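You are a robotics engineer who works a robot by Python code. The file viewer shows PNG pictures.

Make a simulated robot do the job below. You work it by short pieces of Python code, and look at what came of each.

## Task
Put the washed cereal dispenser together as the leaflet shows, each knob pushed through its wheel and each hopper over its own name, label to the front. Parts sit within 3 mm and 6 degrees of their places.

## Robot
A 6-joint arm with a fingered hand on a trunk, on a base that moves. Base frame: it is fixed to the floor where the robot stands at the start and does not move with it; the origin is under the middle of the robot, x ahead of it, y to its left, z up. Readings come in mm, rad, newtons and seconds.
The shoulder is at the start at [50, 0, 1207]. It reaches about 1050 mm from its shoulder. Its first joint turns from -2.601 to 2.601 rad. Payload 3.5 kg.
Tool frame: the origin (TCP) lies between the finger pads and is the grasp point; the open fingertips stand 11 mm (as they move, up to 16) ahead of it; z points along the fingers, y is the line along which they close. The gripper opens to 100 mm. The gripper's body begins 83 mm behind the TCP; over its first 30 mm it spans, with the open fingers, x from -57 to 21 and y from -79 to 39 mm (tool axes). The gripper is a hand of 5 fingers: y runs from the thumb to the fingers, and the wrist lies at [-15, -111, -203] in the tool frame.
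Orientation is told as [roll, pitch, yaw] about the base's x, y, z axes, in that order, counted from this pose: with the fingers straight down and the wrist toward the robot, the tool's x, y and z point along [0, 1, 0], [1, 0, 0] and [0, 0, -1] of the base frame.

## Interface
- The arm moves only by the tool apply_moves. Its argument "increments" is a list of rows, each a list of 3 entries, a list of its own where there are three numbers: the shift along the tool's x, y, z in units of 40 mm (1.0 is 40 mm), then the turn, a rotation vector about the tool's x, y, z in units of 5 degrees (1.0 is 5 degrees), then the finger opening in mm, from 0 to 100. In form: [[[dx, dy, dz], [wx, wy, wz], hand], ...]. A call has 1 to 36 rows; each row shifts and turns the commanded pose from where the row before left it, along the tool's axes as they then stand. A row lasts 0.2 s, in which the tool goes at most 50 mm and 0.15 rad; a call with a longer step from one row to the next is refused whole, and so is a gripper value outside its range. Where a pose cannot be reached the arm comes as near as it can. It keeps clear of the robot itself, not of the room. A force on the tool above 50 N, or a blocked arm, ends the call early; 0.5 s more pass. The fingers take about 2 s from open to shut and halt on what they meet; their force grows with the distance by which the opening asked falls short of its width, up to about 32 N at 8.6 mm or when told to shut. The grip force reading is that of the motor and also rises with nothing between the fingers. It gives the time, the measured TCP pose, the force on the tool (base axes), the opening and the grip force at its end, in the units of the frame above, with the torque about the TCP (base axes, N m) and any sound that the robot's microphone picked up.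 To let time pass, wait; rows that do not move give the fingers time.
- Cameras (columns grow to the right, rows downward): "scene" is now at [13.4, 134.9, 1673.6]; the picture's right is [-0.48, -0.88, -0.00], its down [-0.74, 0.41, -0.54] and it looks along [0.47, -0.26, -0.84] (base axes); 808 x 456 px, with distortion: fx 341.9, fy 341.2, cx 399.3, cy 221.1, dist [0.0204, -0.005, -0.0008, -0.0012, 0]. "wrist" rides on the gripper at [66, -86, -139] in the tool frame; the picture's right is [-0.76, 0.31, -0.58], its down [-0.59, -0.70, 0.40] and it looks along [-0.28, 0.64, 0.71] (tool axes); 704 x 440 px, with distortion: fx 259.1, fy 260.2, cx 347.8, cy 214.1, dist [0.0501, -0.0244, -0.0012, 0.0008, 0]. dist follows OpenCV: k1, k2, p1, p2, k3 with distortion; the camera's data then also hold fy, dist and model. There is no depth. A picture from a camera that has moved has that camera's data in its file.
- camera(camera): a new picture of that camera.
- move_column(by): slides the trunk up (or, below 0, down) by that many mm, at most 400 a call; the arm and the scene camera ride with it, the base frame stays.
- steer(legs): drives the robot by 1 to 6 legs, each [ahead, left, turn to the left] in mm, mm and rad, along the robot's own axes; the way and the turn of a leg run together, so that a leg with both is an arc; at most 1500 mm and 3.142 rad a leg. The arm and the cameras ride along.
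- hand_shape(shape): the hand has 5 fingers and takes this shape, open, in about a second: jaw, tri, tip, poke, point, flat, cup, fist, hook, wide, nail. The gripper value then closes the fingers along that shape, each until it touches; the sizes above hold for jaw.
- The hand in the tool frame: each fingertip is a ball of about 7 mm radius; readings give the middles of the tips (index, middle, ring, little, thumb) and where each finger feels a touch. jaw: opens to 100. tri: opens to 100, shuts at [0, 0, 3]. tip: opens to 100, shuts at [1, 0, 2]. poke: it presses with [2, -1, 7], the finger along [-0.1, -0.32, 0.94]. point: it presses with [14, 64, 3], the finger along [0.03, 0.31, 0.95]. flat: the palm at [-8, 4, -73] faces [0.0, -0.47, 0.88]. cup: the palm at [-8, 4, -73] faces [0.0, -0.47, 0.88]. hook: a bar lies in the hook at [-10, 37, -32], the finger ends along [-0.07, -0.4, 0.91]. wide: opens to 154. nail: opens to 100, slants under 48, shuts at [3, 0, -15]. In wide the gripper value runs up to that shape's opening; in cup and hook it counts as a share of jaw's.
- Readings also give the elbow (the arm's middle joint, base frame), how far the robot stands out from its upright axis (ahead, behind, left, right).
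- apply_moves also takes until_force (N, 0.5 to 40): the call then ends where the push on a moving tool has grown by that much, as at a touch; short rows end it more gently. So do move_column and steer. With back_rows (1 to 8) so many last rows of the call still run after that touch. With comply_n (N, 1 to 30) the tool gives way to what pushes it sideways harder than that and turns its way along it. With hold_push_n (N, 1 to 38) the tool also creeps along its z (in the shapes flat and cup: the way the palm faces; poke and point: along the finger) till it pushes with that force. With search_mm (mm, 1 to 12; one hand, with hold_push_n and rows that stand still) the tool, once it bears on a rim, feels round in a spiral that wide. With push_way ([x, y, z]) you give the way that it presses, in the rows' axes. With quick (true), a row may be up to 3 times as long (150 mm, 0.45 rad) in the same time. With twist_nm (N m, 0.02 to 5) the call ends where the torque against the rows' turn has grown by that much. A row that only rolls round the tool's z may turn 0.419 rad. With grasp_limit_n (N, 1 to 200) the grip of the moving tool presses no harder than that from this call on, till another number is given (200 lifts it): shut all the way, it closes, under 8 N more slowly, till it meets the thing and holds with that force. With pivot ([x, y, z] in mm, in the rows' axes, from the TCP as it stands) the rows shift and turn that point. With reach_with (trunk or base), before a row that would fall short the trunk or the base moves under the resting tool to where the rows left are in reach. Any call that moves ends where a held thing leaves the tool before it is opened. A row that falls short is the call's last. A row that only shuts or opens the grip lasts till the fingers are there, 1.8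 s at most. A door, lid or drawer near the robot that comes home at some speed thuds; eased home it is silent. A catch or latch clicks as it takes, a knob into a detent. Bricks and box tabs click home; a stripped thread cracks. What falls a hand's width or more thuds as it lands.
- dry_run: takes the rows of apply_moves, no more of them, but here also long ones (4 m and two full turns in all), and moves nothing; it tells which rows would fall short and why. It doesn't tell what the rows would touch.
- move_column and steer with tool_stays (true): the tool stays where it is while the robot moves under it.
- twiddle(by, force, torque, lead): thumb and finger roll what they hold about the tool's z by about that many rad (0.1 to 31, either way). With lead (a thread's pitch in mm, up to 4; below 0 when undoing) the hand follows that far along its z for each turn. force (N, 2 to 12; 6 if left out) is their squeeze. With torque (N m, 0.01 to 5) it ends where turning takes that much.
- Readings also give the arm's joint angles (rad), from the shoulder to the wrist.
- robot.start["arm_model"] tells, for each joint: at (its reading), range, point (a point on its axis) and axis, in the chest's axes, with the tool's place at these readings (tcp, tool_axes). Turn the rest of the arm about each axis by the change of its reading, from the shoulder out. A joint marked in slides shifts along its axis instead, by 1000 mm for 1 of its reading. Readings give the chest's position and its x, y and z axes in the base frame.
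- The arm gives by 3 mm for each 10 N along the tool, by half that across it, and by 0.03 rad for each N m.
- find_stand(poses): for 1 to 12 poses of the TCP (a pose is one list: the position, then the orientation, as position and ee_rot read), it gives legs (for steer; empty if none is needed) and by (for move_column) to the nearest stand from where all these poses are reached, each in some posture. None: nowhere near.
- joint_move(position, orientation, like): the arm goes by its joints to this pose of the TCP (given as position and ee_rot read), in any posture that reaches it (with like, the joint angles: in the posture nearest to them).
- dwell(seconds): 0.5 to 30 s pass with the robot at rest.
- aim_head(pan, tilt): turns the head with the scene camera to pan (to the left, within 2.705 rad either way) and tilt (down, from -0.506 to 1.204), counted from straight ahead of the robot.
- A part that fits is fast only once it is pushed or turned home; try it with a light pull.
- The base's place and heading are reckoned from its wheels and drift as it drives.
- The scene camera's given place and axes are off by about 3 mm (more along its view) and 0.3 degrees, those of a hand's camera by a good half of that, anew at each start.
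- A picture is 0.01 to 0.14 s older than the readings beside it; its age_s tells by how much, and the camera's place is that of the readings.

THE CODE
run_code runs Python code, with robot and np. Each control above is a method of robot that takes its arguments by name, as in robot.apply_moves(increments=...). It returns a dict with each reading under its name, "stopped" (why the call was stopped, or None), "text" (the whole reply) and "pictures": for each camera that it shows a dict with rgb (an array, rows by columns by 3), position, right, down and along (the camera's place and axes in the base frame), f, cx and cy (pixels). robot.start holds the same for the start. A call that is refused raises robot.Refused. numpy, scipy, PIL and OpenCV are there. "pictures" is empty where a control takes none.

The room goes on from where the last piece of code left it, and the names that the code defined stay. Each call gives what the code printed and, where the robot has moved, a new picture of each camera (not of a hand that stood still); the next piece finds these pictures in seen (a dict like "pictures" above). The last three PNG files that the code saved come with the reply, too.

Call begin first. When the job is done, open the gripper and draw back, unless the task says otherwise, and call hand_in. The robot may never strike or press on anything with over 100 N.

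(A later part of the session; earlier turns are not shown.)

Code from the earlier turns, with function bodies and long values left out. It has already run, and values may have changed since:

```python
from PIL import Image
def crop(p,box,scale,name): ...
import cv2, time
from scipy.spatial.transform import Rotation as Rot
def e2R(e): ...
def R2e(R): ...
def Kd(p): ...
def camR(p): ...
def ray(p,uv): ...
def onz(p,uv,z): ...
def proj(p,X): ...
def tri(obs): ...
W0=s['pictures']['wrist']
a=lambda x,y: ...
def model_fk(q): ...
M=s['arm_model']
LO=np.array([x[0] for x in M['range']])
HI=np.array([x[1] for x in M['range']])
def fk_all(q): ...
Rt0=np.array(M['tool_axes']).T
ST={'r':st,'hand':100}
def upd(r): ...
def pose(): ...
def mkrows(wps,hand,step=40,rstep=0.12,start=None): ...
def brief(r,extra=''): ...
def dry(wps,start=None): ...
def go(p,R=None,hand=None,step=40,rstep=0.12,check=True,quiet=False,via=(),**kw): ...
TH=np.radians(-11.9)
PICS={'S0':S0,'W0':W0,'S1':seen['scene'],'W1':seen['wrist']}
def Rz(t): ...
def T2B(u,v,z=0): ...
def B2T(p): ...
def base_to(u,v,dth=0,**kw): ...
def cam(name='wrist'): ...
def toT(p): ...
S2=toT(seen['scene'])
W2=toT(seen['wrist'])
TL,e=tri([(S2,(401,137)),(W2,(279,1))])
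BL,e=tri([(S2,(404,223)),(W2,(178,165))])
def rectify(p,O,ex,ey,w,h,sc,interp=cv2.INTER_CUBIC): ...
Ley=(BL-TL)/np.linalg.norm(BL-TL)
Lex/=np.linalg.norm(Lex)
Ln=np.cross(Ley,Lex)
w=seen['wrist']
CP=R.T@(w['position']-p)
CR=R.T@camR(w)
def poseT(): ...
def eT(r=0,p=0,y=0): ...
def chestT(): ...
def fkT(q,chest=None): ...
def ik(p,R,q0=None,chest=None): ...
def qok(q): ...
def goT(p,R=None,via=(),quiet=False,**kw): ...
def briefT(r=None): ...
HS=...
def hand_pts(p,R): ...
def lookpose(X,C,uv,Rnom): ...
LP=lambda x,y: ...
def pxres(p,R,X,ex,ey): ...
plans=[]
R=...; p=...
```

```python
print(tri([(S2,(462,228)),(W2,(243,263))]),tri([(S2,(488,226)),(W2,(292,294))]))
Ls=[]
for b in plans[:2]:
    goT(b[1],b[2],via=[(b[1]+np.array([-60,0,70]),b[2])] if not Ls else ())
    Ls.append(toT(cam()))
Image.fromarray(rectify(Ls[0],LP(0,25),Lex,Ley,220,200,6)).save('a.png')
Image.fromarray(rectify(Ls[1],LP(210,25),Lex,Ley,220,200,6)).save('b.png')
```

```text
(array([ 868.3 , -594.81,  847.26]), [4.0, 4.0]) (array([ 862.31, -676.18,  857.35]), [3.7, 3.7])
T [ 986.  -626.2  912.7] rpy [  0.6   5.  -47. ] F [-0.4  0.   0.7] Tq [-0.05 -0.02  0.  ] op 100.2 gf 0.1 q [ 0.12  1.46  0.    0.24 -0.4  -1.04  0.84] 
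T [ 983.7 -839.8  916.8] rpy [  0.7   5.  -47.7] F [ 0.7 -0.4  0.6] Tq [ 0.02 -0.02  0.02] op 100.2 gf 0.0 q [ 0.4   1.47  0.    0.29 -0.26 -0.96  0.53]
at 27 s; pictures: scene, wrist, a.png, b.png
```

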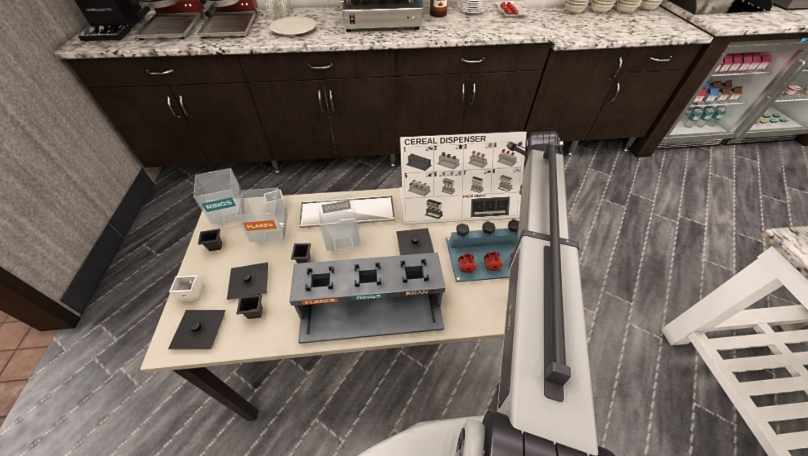

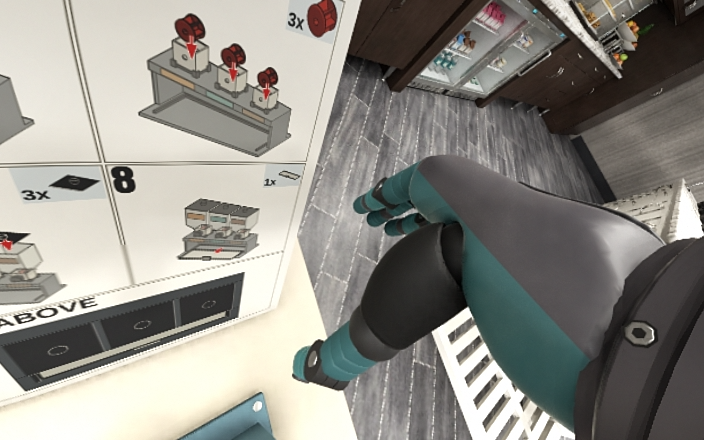

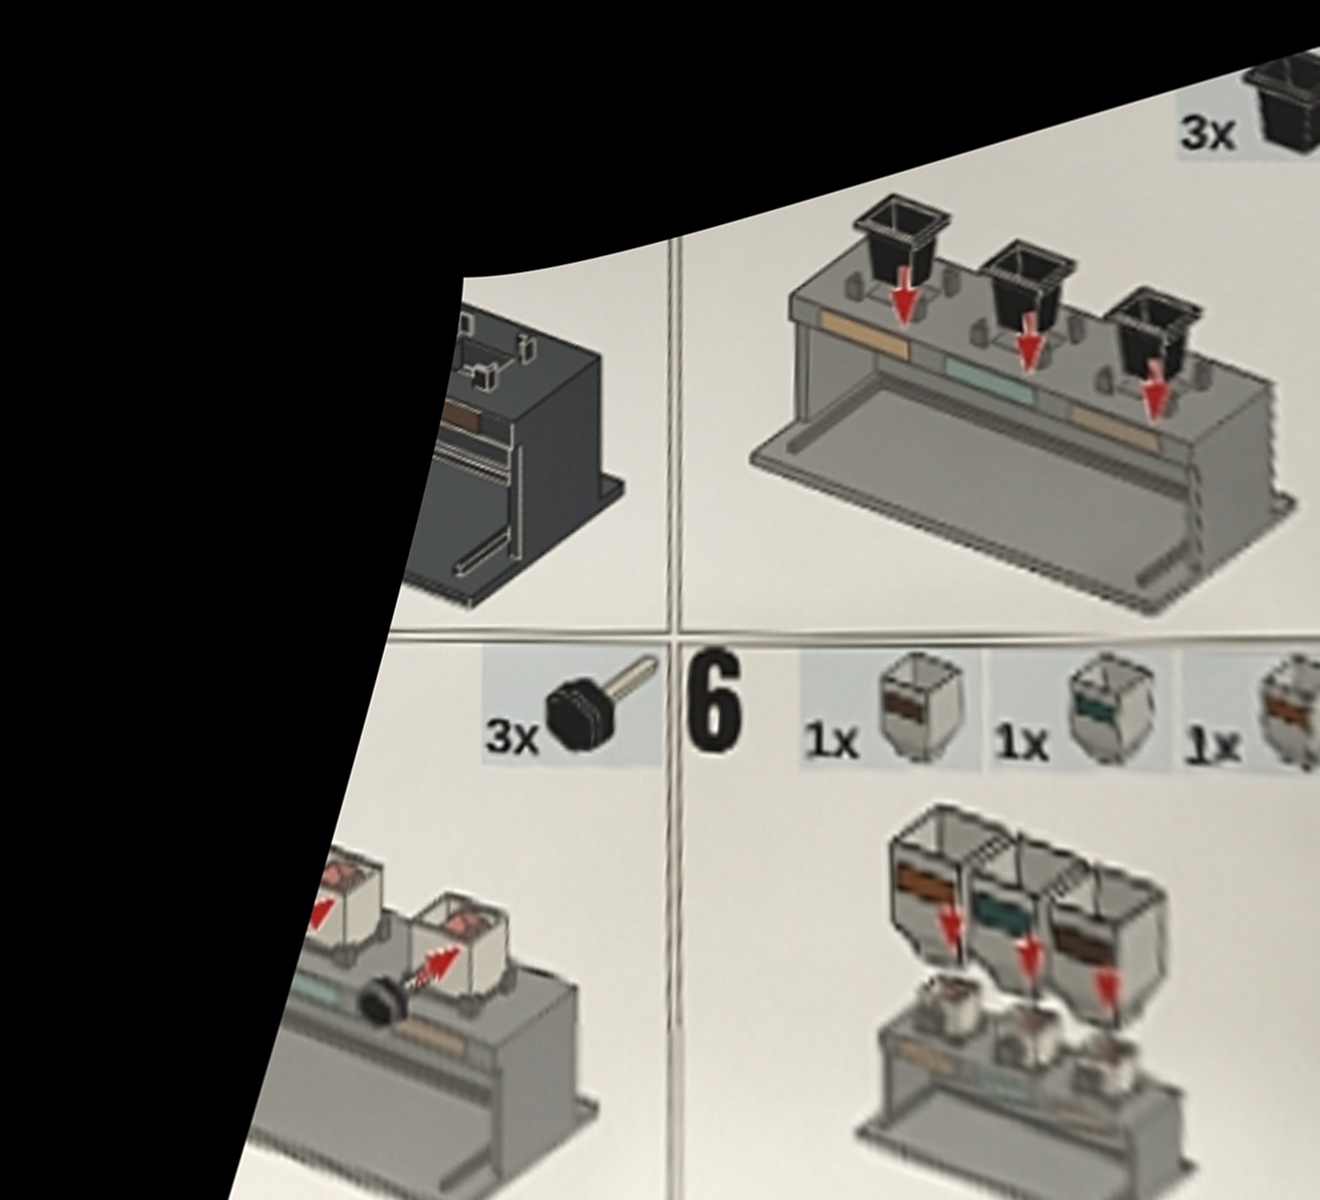

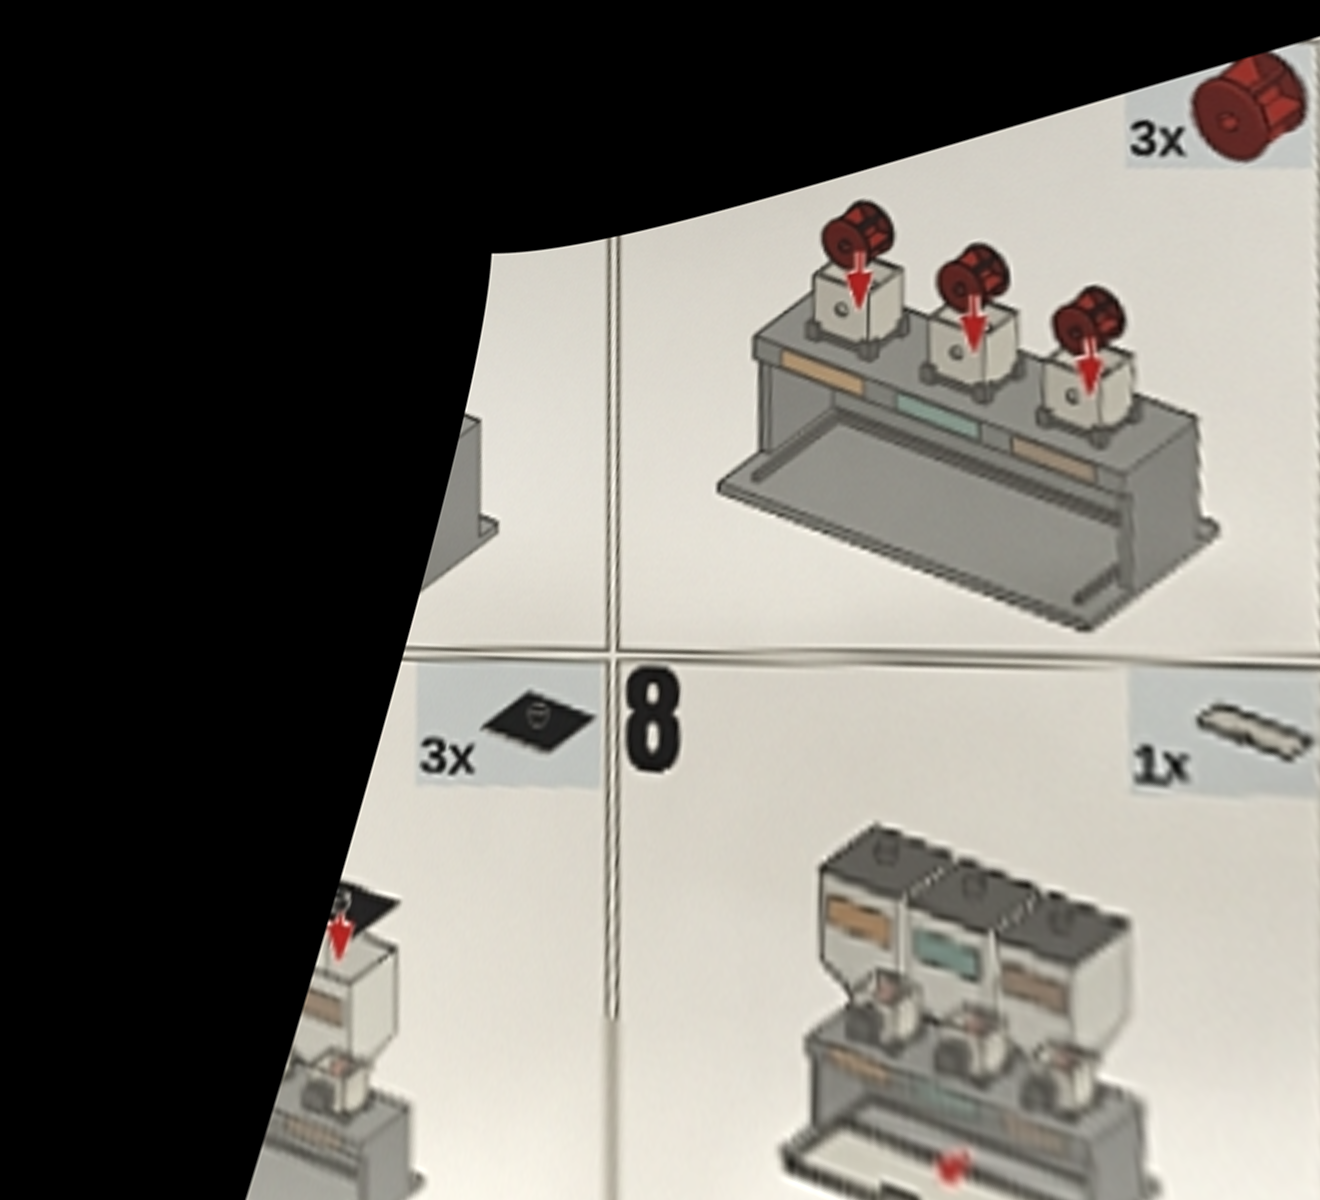

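```python
Rl=plans[0][2]
for p in [(968,-800,885),(968,-720,885),(968,-630,885),(968,-540,885),(990,-720,935)]:
    goT(p,Rl,quiet=True);Ls.append(toT(cam()))
briefT()
Image.fromarray(np.vstack([np.hstack([rectify(Ls[6],LP(215,28),Lex,Ley,110,100,6),rectify(Ls[2],LP(320,118),Lex,Ley,110,100,6)]),np.hstack([rectify(Ls[5],LP(5,118),Lex,Ley,110,100,6),rectify(Ls[4],LP(110,118),Lex,Ley,110,100,6)])])).save('a.png')
Image.fromarray(np.hstack([rectify(Ls[5],LP(65,205),Lex,Ley,100,100,6),rectify(Ls[3],LP(235,205),Lex,Ley,170,100,6)])).save('b.png')
```

```text
T [ 990.2 -721.1  933.1] rpy [  0.9   5.  -47.6] F [ 0.9 -0.3  0. ] Tq [ 0.03  0.02 -0.01] op 100.3 gf 0.1 q [ 0.25  1.48  0.    0.26 -0.34 -1.02  0.7 ]
at 32 s; pictures: scene, wrist, a.png, b.png
```

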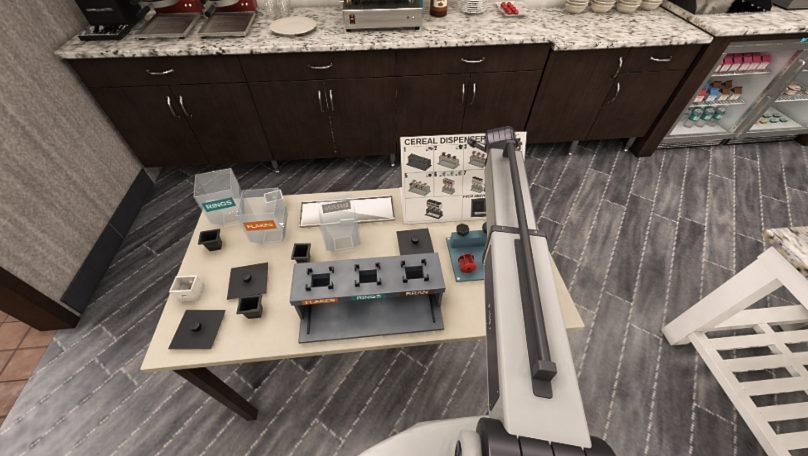

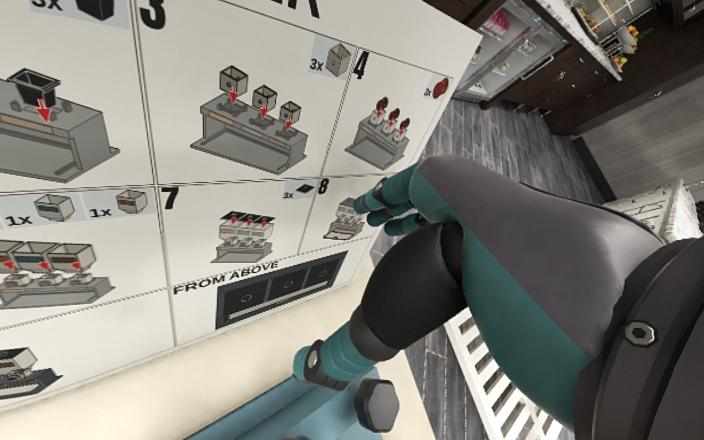

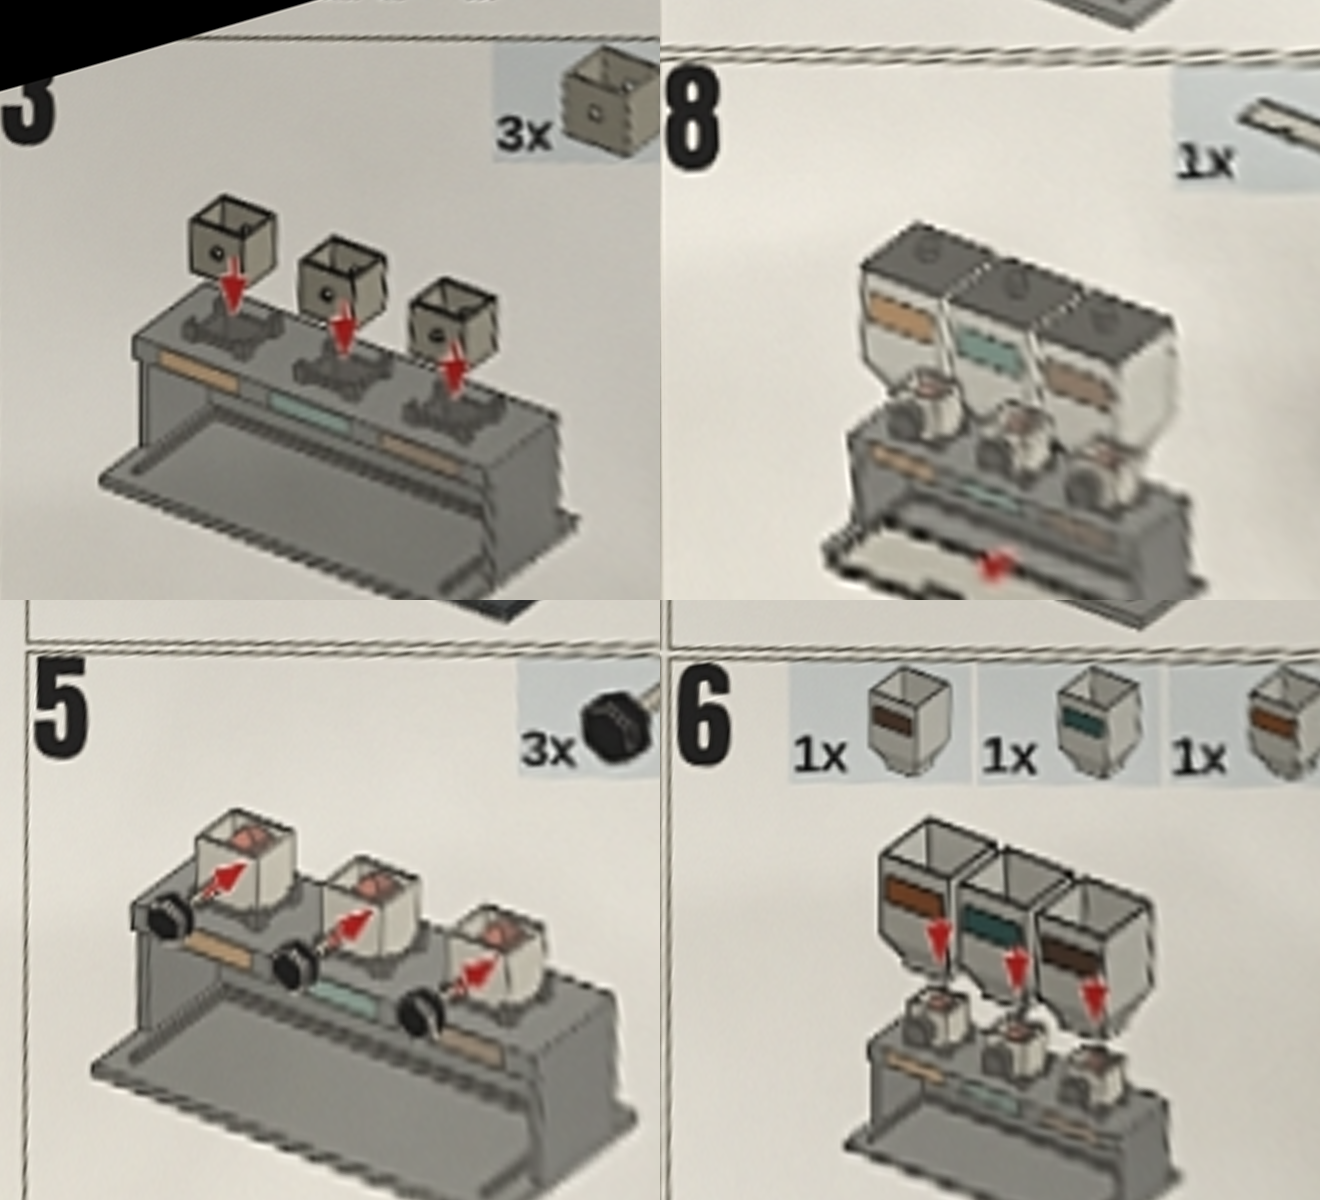

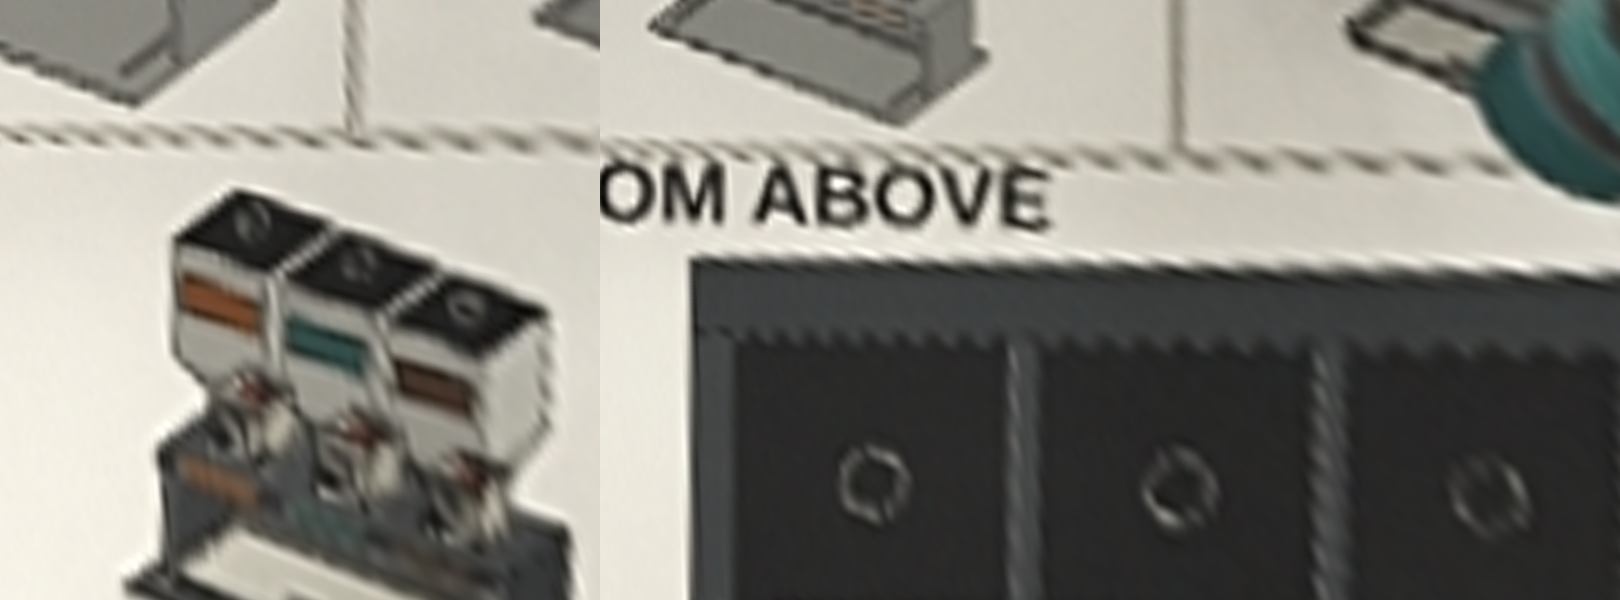

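```python
Image.fromarray(np.hstack([rectify(Ls[2],LP(335,130),Lex,Ley,110,110,6),rectify(Ls[5],LP(65,220),Lex,Ley,110,110,6)])).save('a.png')
Image.fromarray(np.vstack([rectify(Ls[2],LP(235,225),Lex,Ley,200,100,6),rectify(Ls[1],LP(235,225),Lex,Ley,200,100,6)])).save('b.png')
Image.fromarray(np.vstack([np.hstack([Ls[2]['rgb'],Ls[3]['rgb']]),np.hstack([Ls[4]['rgb'],Ls[5]['rgb']])])).save('c.png')
```

```text
at 32 s; pictures: a.png, b.png, c.png
```

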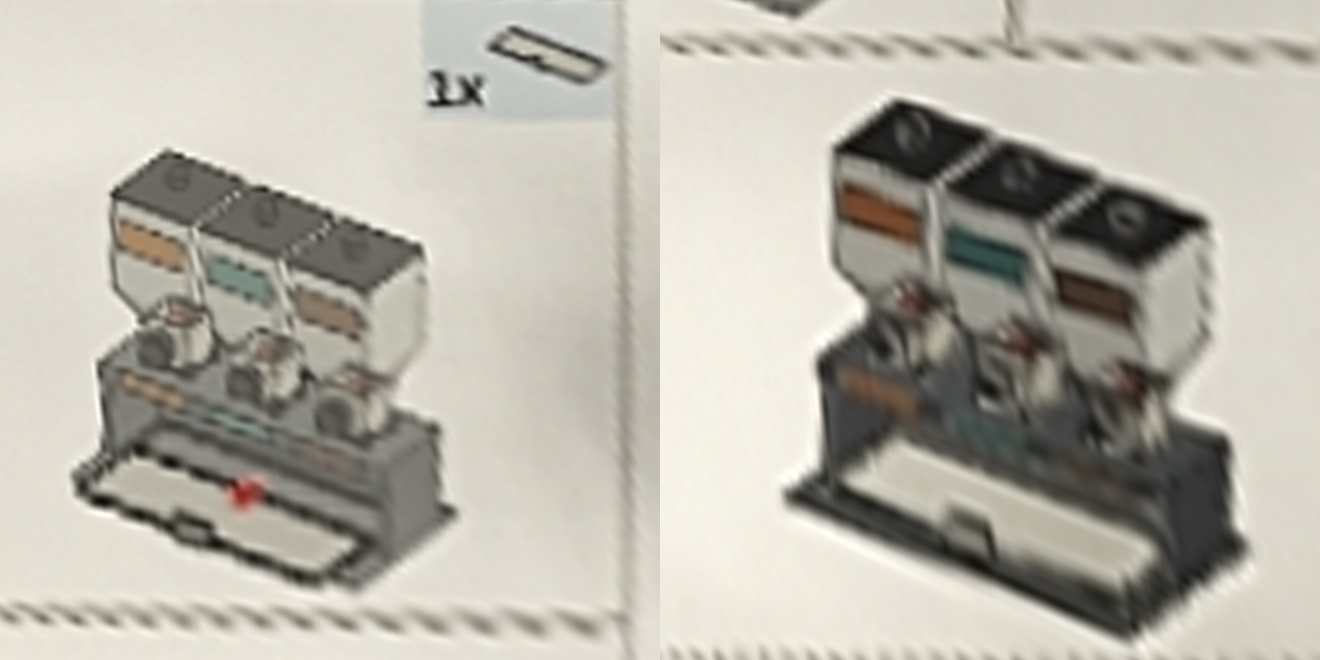

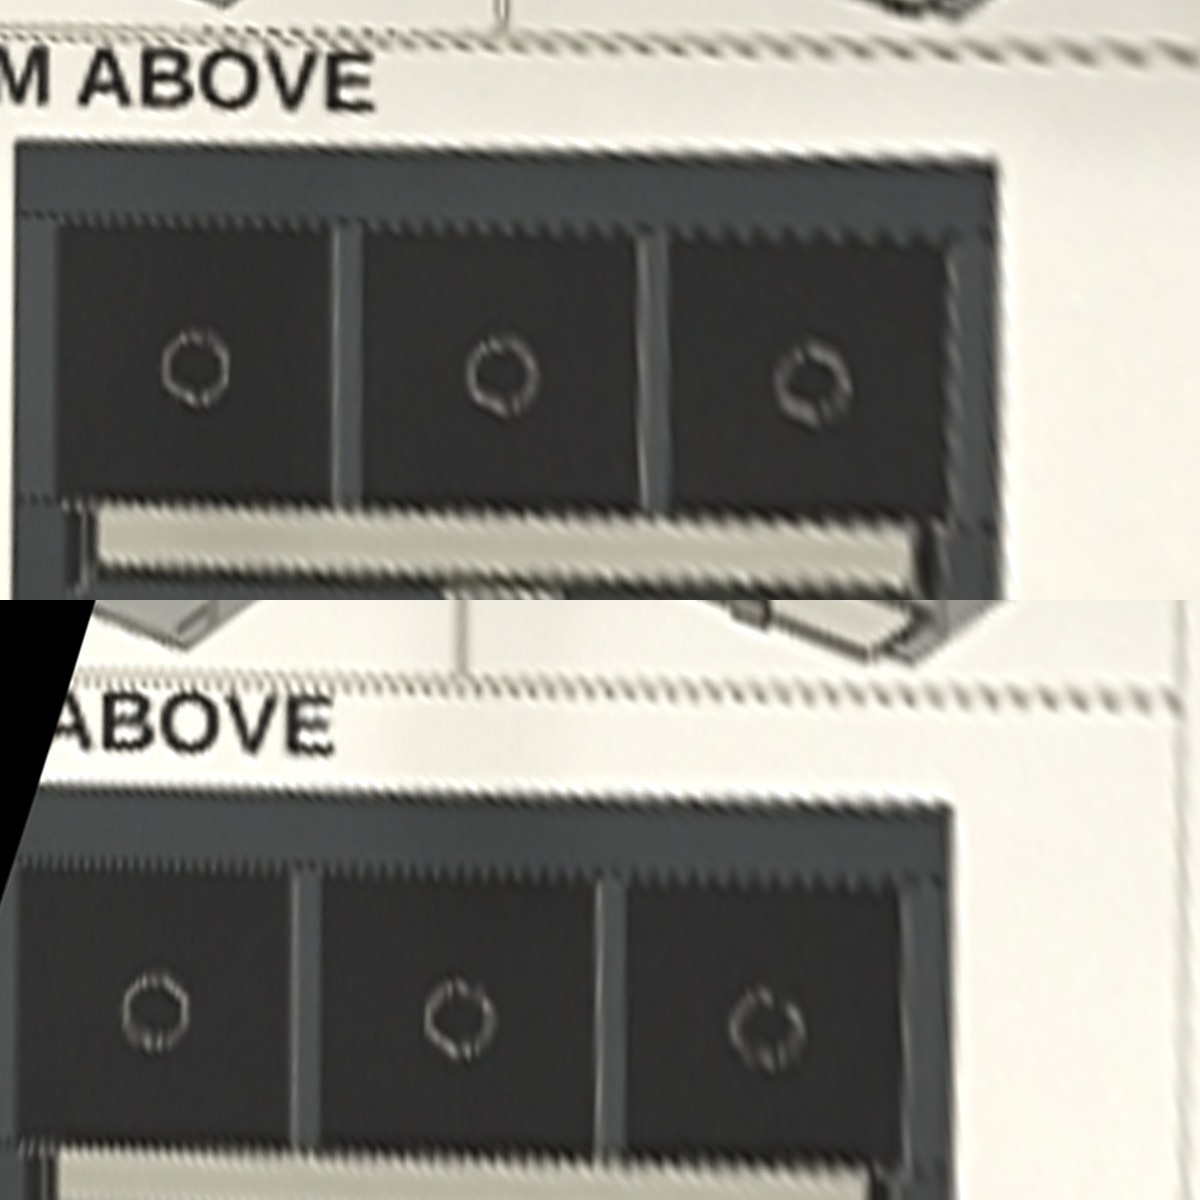

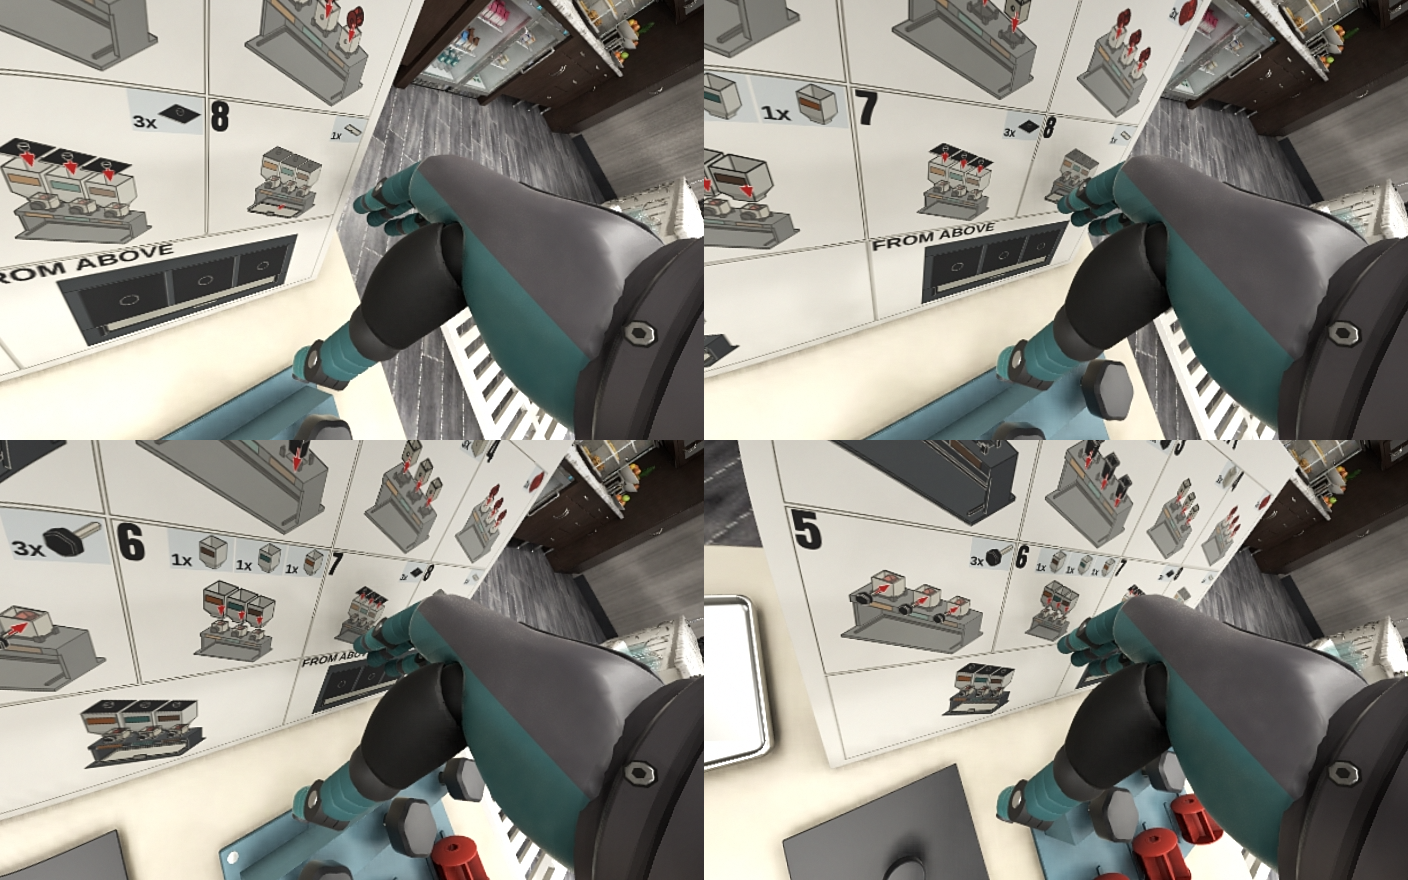

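```python
SV=[]
def snap(name='wrist',store=None):
    r=robot.camera(camera=name);p=toT(r['pictures'][name]);p['name']=name
    if 'position' in r: upd(r)
    p['tool']=poseT()
    if store is not None: store.append(p)
    return p
for L in Ls: L['name']='wrist'
W2['name']='wrist';S2['name']='scene'
views=[((860,-740,960),(0,0,-47)),((800,-760,930),(0,0,0)),((790,-690,930),(0,-20,-20)),((780,-800,930),(0,10,35)),((700,-800,900),(0,0,-10)),((700,-650,970),(0,-10,50)),((760,-520,1000),(0,-15,40)),((760,-400,1000),(0,-10,0)),((760,-300,1000),(10,-10,-45)),((760,-200,1000),(0,0,-70)),((740,-200,1000),(0,-15,0)),((860,-350,1010),(0,5,10)),((880,-420,1000),(0,0,-40))]
for p,e in views:
    q=ik(np.array(p,float),eT(*e));print(p,e,q,qok(q))
```

```text
(860, -740, 960) (0, 0, -47) [ 0.32  1.5   0.    0.12 -0.37 -0.95  0.64] True
(800, -760, 930) (0, 0, 0) [ 0.55  1.44  0.    0.09  0.41 -0.91 -0.71] True
(790, -690, 930) (0, -20, -20) [ 0.37  1.3   0.   -0.02  0.05 -0.3  -0.06] False
(780, -800, 930) (0, 10, 35) [ 0.62  1.48  0.    0.16  0.46 -1.34 -1.3 ] True
(700, -800, 900) (0, 0, -10) [ 0.69  1.36  0.    0.02  0.41 -0.82 -0.71] True
(700, -650, 970) (0, -10, 50) [ 0.61  1.46  0.    0.02  0.83 -1.43 -1.59] True
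(760, -520, 1000) (0, -15, 40) [ 0.33  1.49  0.   -0.01  0.86 -1.09 -1.28] False
(760, -400, 1000) (0, -10, 0) [-0.17  1.51  0.   -0.07 -0.19 -0.7   0.27] False
(760, -300, 1000) (10, -10, -45) [-0.54  1.51  0.    0.01 -0.81 -1.21  1.56] True
(760, -200, 1000) (0, 0, -70) [-0.65  1.57  0.    0.15 -0.62 -1.75  1.82] True
(740, -200, 1000) (0, -15, 0) [-0.62  1.49  0.   -0.02 -0.69 -0.81  0.94] False
(860, -350, 1010) (0, 5, 10) [-0.18  1.6   0.    0.09 -0.   -1.04  0.01] True
(880, -420, 1000) (0, 0, -40) [-0.21  1.56  0.    0.11 -0.54 -1.19  1.02] True
at 32 s; pictures: none, as the robot has not moved
```

```python
goT((900,-650,1020),eT(0,0,-20))
base_to(30,-420)
for p,e in views:
    q=ik(np.array(p,float),eT(*e));print(p,e,q,qok(q))
```

```text
T [ 899.4 -652.2 1019.9] rpy [ -0.2  -0.5 -19.4] F [-0.6  0.2 -0.3] Tq [-0.04  0.    0.05] op 100.3 gf 0.1 q [ 0.24  1.59  0.    0.12 -0.08 -0.94  0.13] 
base [  31.09 -423.49    0.  ] 0.5554356564097004 None
(860, -740, 960) (0, 0, -47) [ 0.35  1.51  0.    0.26 -0.34 -0.95  0.59] True
(800, -760, 930) (0, 0, 0) [ 0.53  1.47  0.    0.23  0.39 -0.93 -0.68] True
(790, -690, 930) (0, -20, -20) [ 0.4   1.36  0.    0.12  0.11 -0.37 -0.13] True
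(780, -800, 930) (0, 10, 35) [ 0.6   1.5   0.    0.3   0.45 -1.34 -1.27] True
(700, -800, 900) (0, 0, -10) [ 0.64  1.41  0.    0.16  0.37 -0.85 -0.63] True
(700, -650, 970) (0, -10, 50) [ 0.58  1.48  0.    0.16  0.83 -1.42 -1.55] True
(760, -520, 1000) (0, -15, 40) [ 0.37  1.51  0.    0.13  0.86 -1.13 -1.29] True
(760, -400, 1000) (0, -10, 0) [-0.    1.52  0.    0.05 -0.01 -0.7   0.01] True
(760, -300, 1000) (10, -10, -45) [-0.33  1.52  0.    0.09 -0.75 -1.07  1.38] True
(760, -200, 1000) (0, 0, -70) [-0.47  1.57  0.    0.22 -0.64 -1.64  1.67] True
(740, -200, 1000) (0, -15, 0) [-0.39  1.5   0.    0.06 -0.49 -0.69  0.64] True
(860, -350, 1010) (0, 5, 10) [-0.05  1.59  0.    0.21  0.07 -1.04 -0.14] True
(880, -420, 1000) (0, 0, -40) [-0.08  1.57  0.    0.23 -0.49 -1.12  0.9 ] True
at 35 s; pictures: scene, wrist
```

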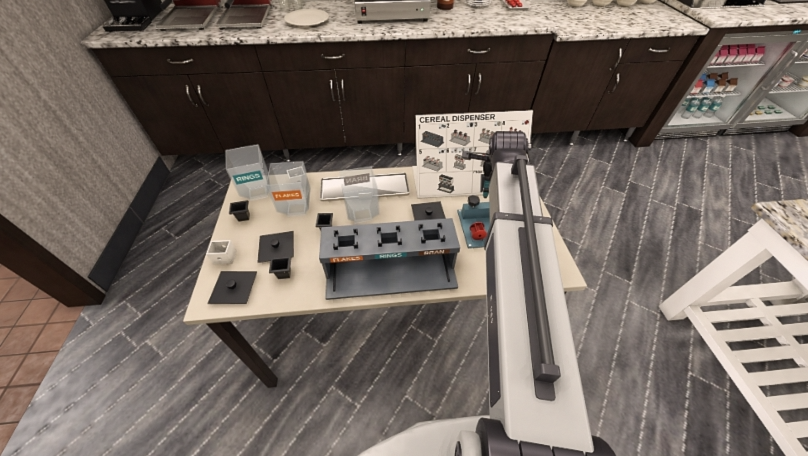

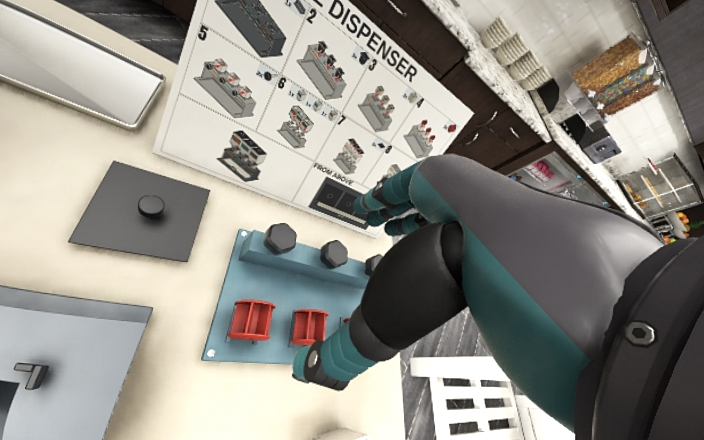

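```python
SV=[];SS=[]
snap(store=SV);snap('scene',SS)
for i,(p,e) in enumerate(views):
    r=goT(p,eT(*e),quiet=True)
    if r['stopped']: break
    upd(robot.dwell(seconds=0.5))
    snap(store=SV)
    if i in (3,9): snap('scene',SS)
briefT()
def sheet(ps,name,cols=2,labels=None):
    ims=[]
    for i,p in enumerate(ps):
        im=(p['rgb'] if isinstance(p,dict) else p).copy();cv2.putText(im,str(labels[i] if labels is not None else i),(5,22),0,0.7,(255,0,255),2);ims.append(im)
    while len(ims)%cols: ims.append(ims[0]*0)
    Image.fromarray(np.vstack([np.hstack(ims[i:i+cols]) for i in range(0,len(ims),cols)])).save(name)
sheet(SV[1:7],'a.png',labels=range(1,7));sheet(SV[7:13],'b.png',labels=range(7,13))
```

```text
T [ 878.1 -419.1 1001.8] rpy [ -0.1   0.1 -39.9] F [-0.4  0.3  0.1] Tq [-0.01  0.01 -0.01] op 100.3 gf 0.1 q [-0.08  1.57  0.    0.22 -0.49 -1.13  0.89] 
    mean force: [-0.03, 0.39, -0.29]
at 66 s; pictures: scene, wrist, a.png, b.png
```

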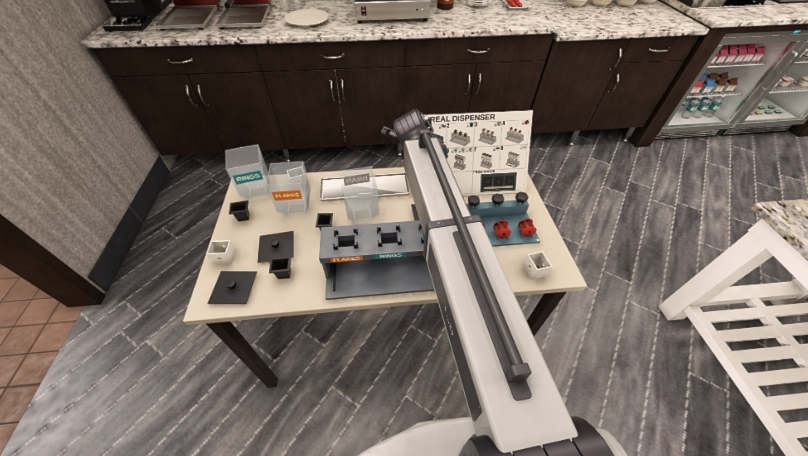

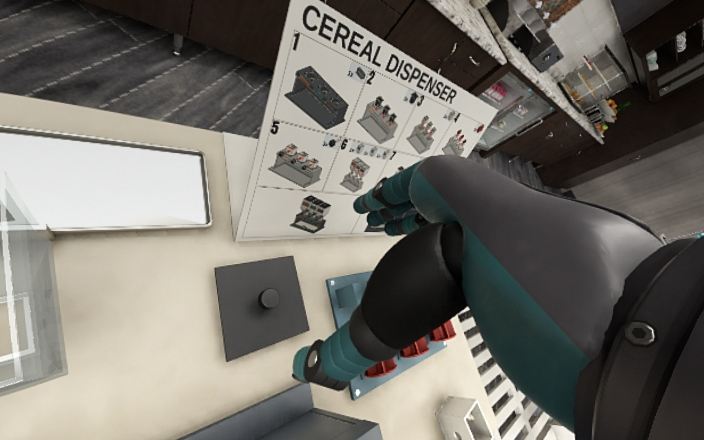

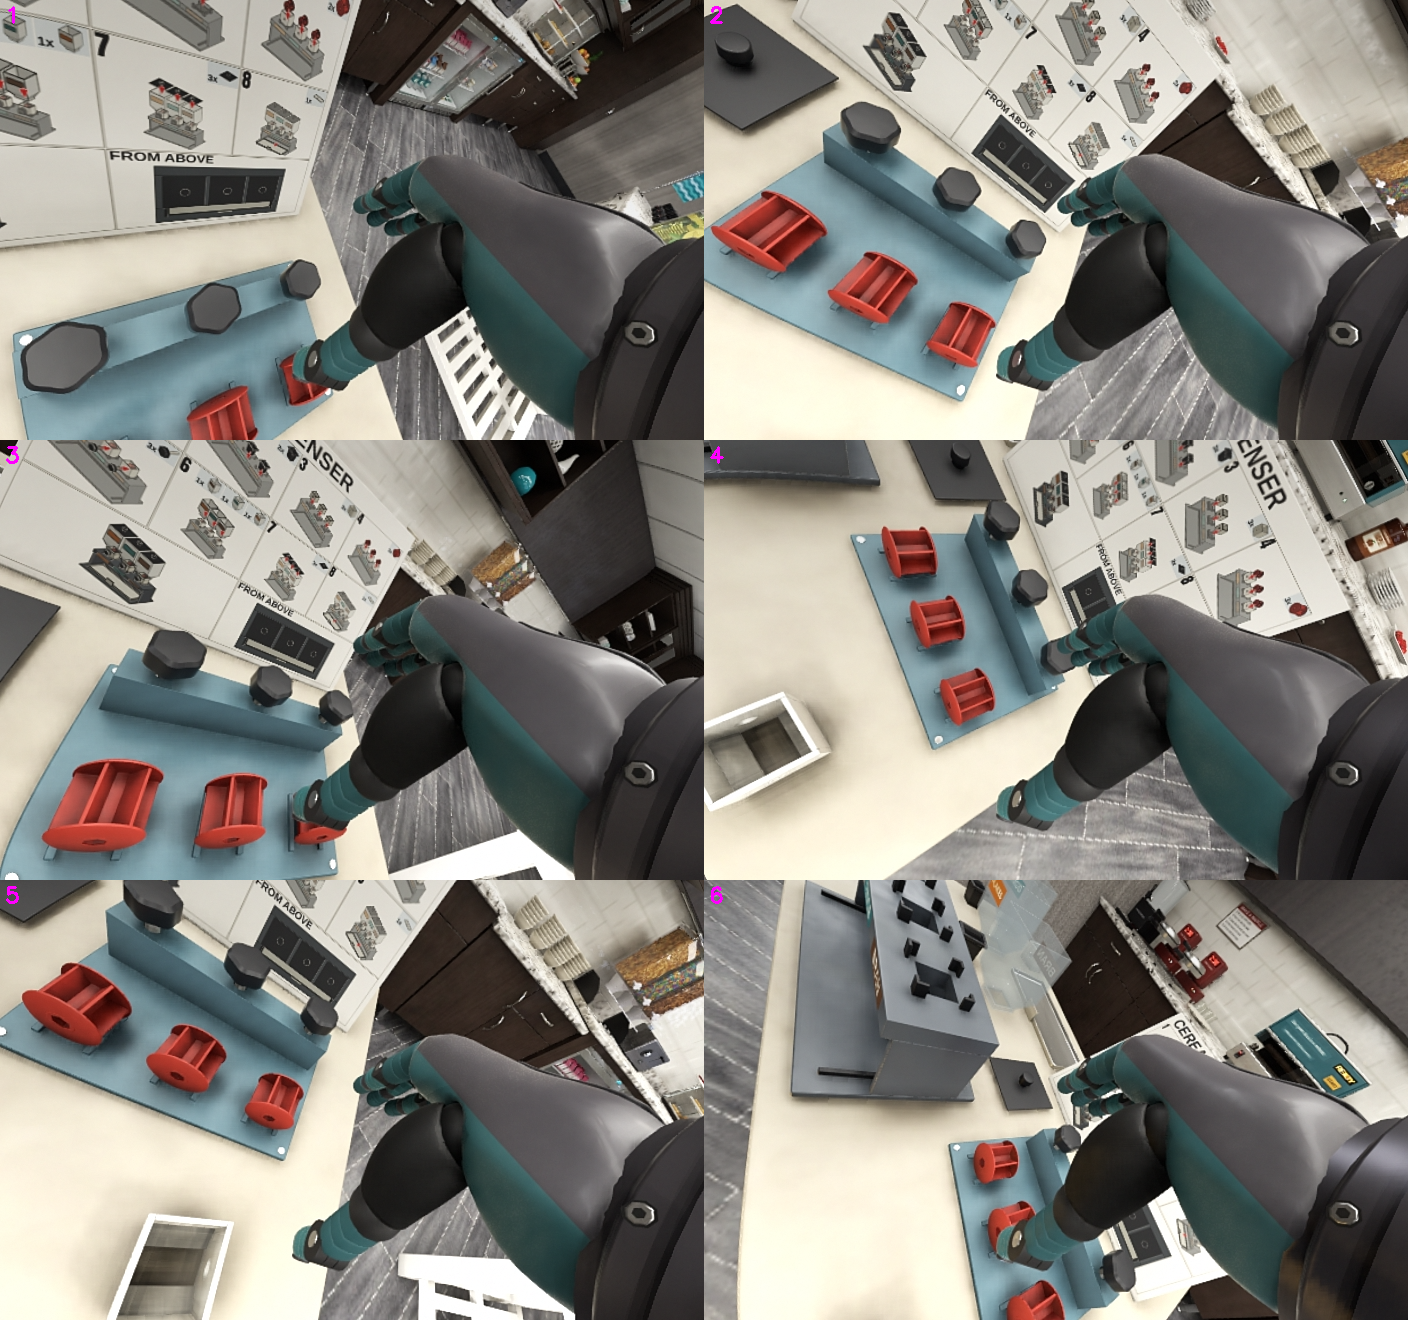

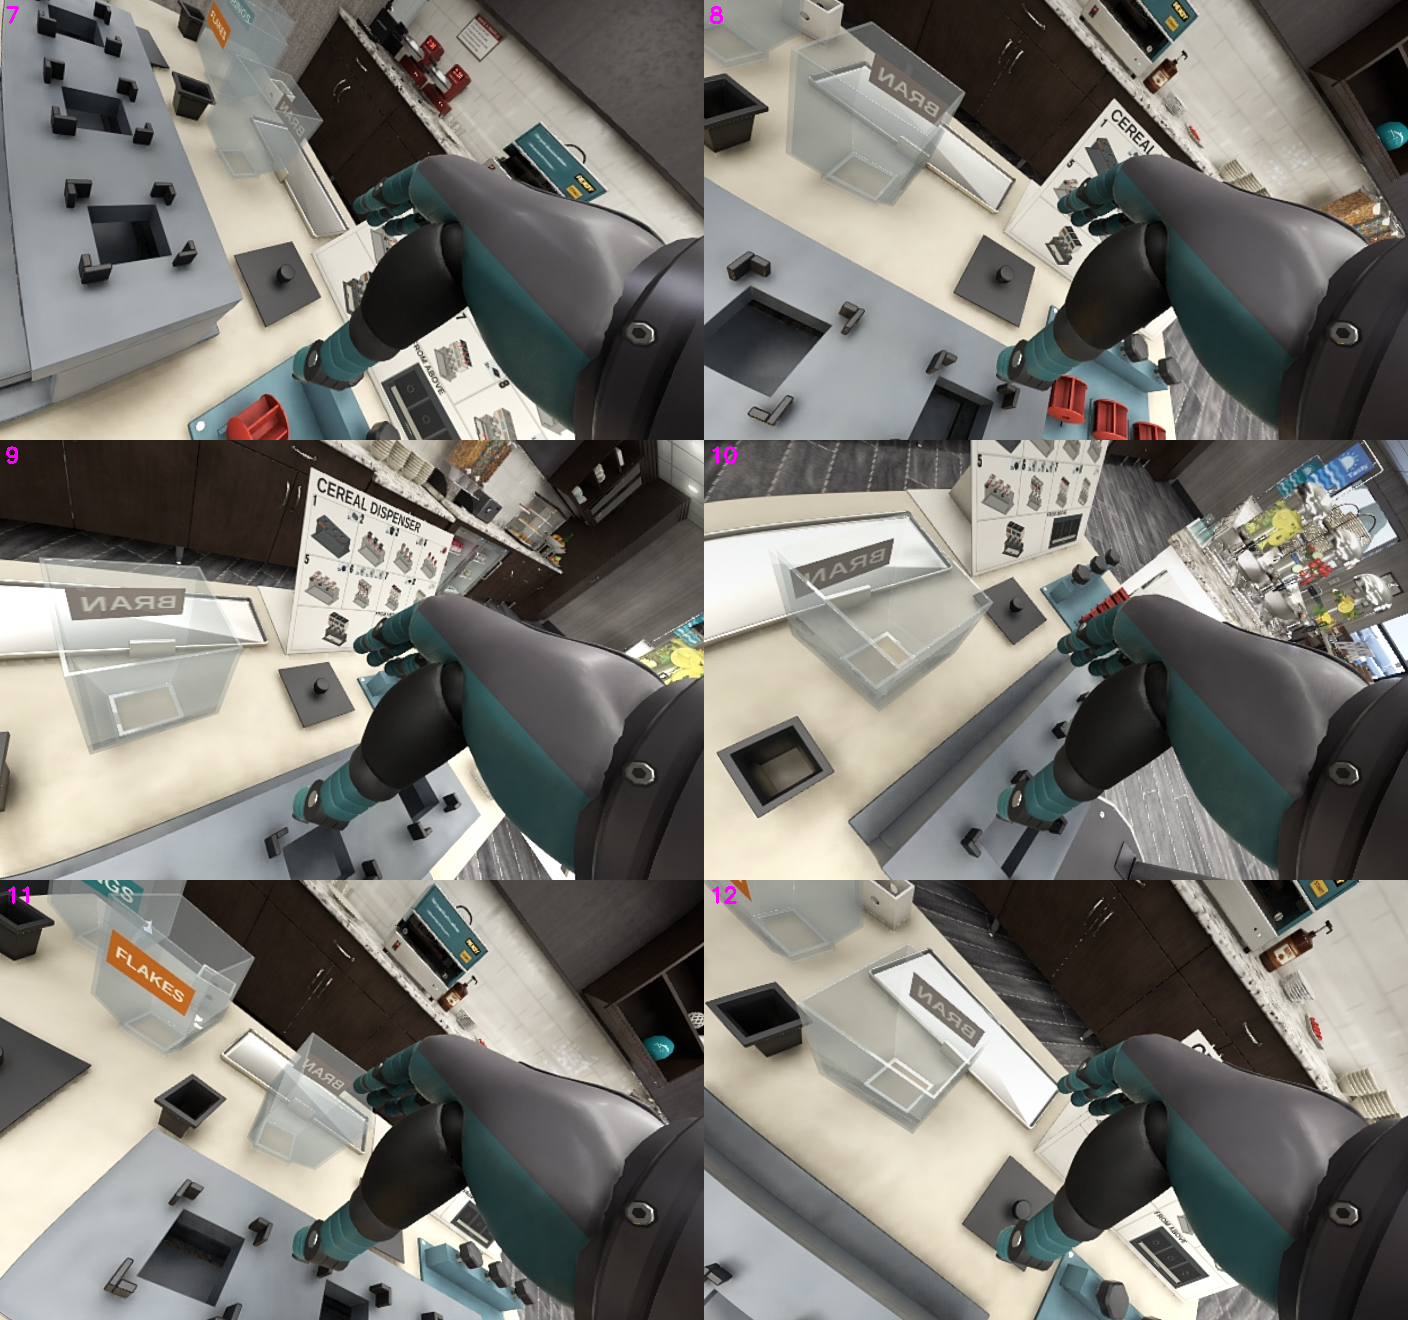

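```python
HANDMASK=np.ones((440,704),np.uint8)*255
cv2.fillPoly(HANDMASK,[np.array([(345,195),(395,160),(435,145),(490,160),(560,190),(630,212),(704,228),(704,440),(560,440),(480,375),(455,325),(400,355),(345,400),(285,388),(288,345),(350,300),(372,255),(375,235),(355,222)])],0)
sift=cv2.SIFT_create(nfeatures=6000,contrastThreshold=0.02)
def undist(p,uv):
    K,d=Kd(p);return cv2.undistortPointsIter(np.array(uv,float).reshape(-1,1,2),K,d,None,None,(3,30,1e-9)).reshape(-1,2)
def feats(p):
    g=cv2.cvtColor(p['rgb'],cv2.COLOR_RGB2GRAY);g2=cv2.resize(g,None,fx=2,fy=2,interpolation=cv2.INTER_CUBIC)
    m=cv2.resize(HANDMASK,None,fx=2,fy=2,interpolation=0) if p['name']=='wrist' else None
    k,d=sift.detectAndCompute(g2,m);uv=(np.array([x.pt for x in k])-0.25+0.5)/2-0.5
    d=np.sqrt(d/(d.sum(1,keepdims=True)+1e-9));return uv,d.astype('f4')
def leaf_feats(p):
    sc=2.0;im=rectify(p,LP(-20,-20),Lex,Ley,490,370,sc)
    q=dict(p);q['rgb']=cv2.erode(HANDMASK if p['name']=='wrist' else np.ones((456,808),np.uint8)*255,np.ones((5,5),np.uint8),borderValue=0)
    m=rectify(q,LP(-20,-20),Lex,Ley,490,370,sc,cv2.INTER_NEAREST)
    k,d=sift.detectAndCompute(cv2.cvtColor(im,cv2.COLOR_RGB2GRAY),m)
    if len(k)<5: return np.zeros((0,2)),np.zeros((0,128),'f4')
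    xy=(np.array([x.pt for x in k])-0.25)/sc-20
    uv=proj(p,TL+xy[:,:1]*Lex+xy[:,1:]*Ley);d=np.sqrt(d/(d.sum(1,keepdims=True)+1e-9));return uv,d.astype('f4')
ALL=SV+SS[:1]
FE=[(feats(p),leaf_feats(p)) for p in ALL]
def dirs(p,uv):
    x=undist(p,uv);v=np.c_[x,np.ones(len(x))];return v/np.linalg.norm(v,axis=1,keepdims=True)
bf=cv2.BFMatcher();MT=[]
for i in range(len(ALL)):
  for j in range(i+1,len(ALL)):
    for t in (0,1):
        (u1,d1),(u2,d2)=FE[i][t],FE[j][t]
        if len(u1)<5 or len(u2)<5: continue
        m=[x for x,y in bf.knnMatch(d1,d2,k=2) if x.distance<0.75*y.distance]
        if len(m)<3: continue
        i1=np.array([x.queryIdx for x in m]);i2=np.array([x.trainIdx for x in m])
        v1=dirs(ALL[i],u1[i1])@camR(ALL[i]).T;v2=dirs(ALL[j],u2[i2])@camR(ALL[j]).T
        b=ALL[j]['position']-ALL[i]['position'];n=np.cross(b,v1);n/=np.linalg.norm(n,axis=1,keepdims=True)
        e=np.abs((n*v2).sum(1));ok=e<0.02
        for a_,b_ in zip(i1[ok],i2[ok]): MT.append(((i,t,a_),(j,t,b_)))
print(len(MT))
par={}
def find(x):
    while par.setdefault(x,x)!=x: x=par[x]
    return x
for x,y in MT: par[find(x)]=find(y)
tr={}
for x in list(par): tr.setdefault(find(x),[]).append(x)
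TR=[]
for t in tr.values():
    if len(set(x[0] for x in t))!=len(t) or len(t)<3: continue
    ob=[(ALL[i],FE[i][k][0][a_]) for i,k,a_ in t];X,e=tri(ob)
    d=[(X-p['position'])@p['along'] for p,_ in ob]
    if min(d)<60 or max(d)>8000: continue
    er=[np.linalg.norm(proj(p,X)[0]-uv) for p,uv in ob]
    if max(er)<6: TR.append((X,[(i,FE[i][k][0][a_]) for i,k,a_ in t],np.mean(er)))
print(len(TR),np.mean([t[2] for t in TR]),np.bincount([o[0] for t in TR for o in t[1]]))
```

```text
14351
1385 0.7811299621046492 [659 370 568 588 507 353  70 201 230 495 160  72 130 465 240]
at 66 s; pictures: none, as the robot has not moved
```

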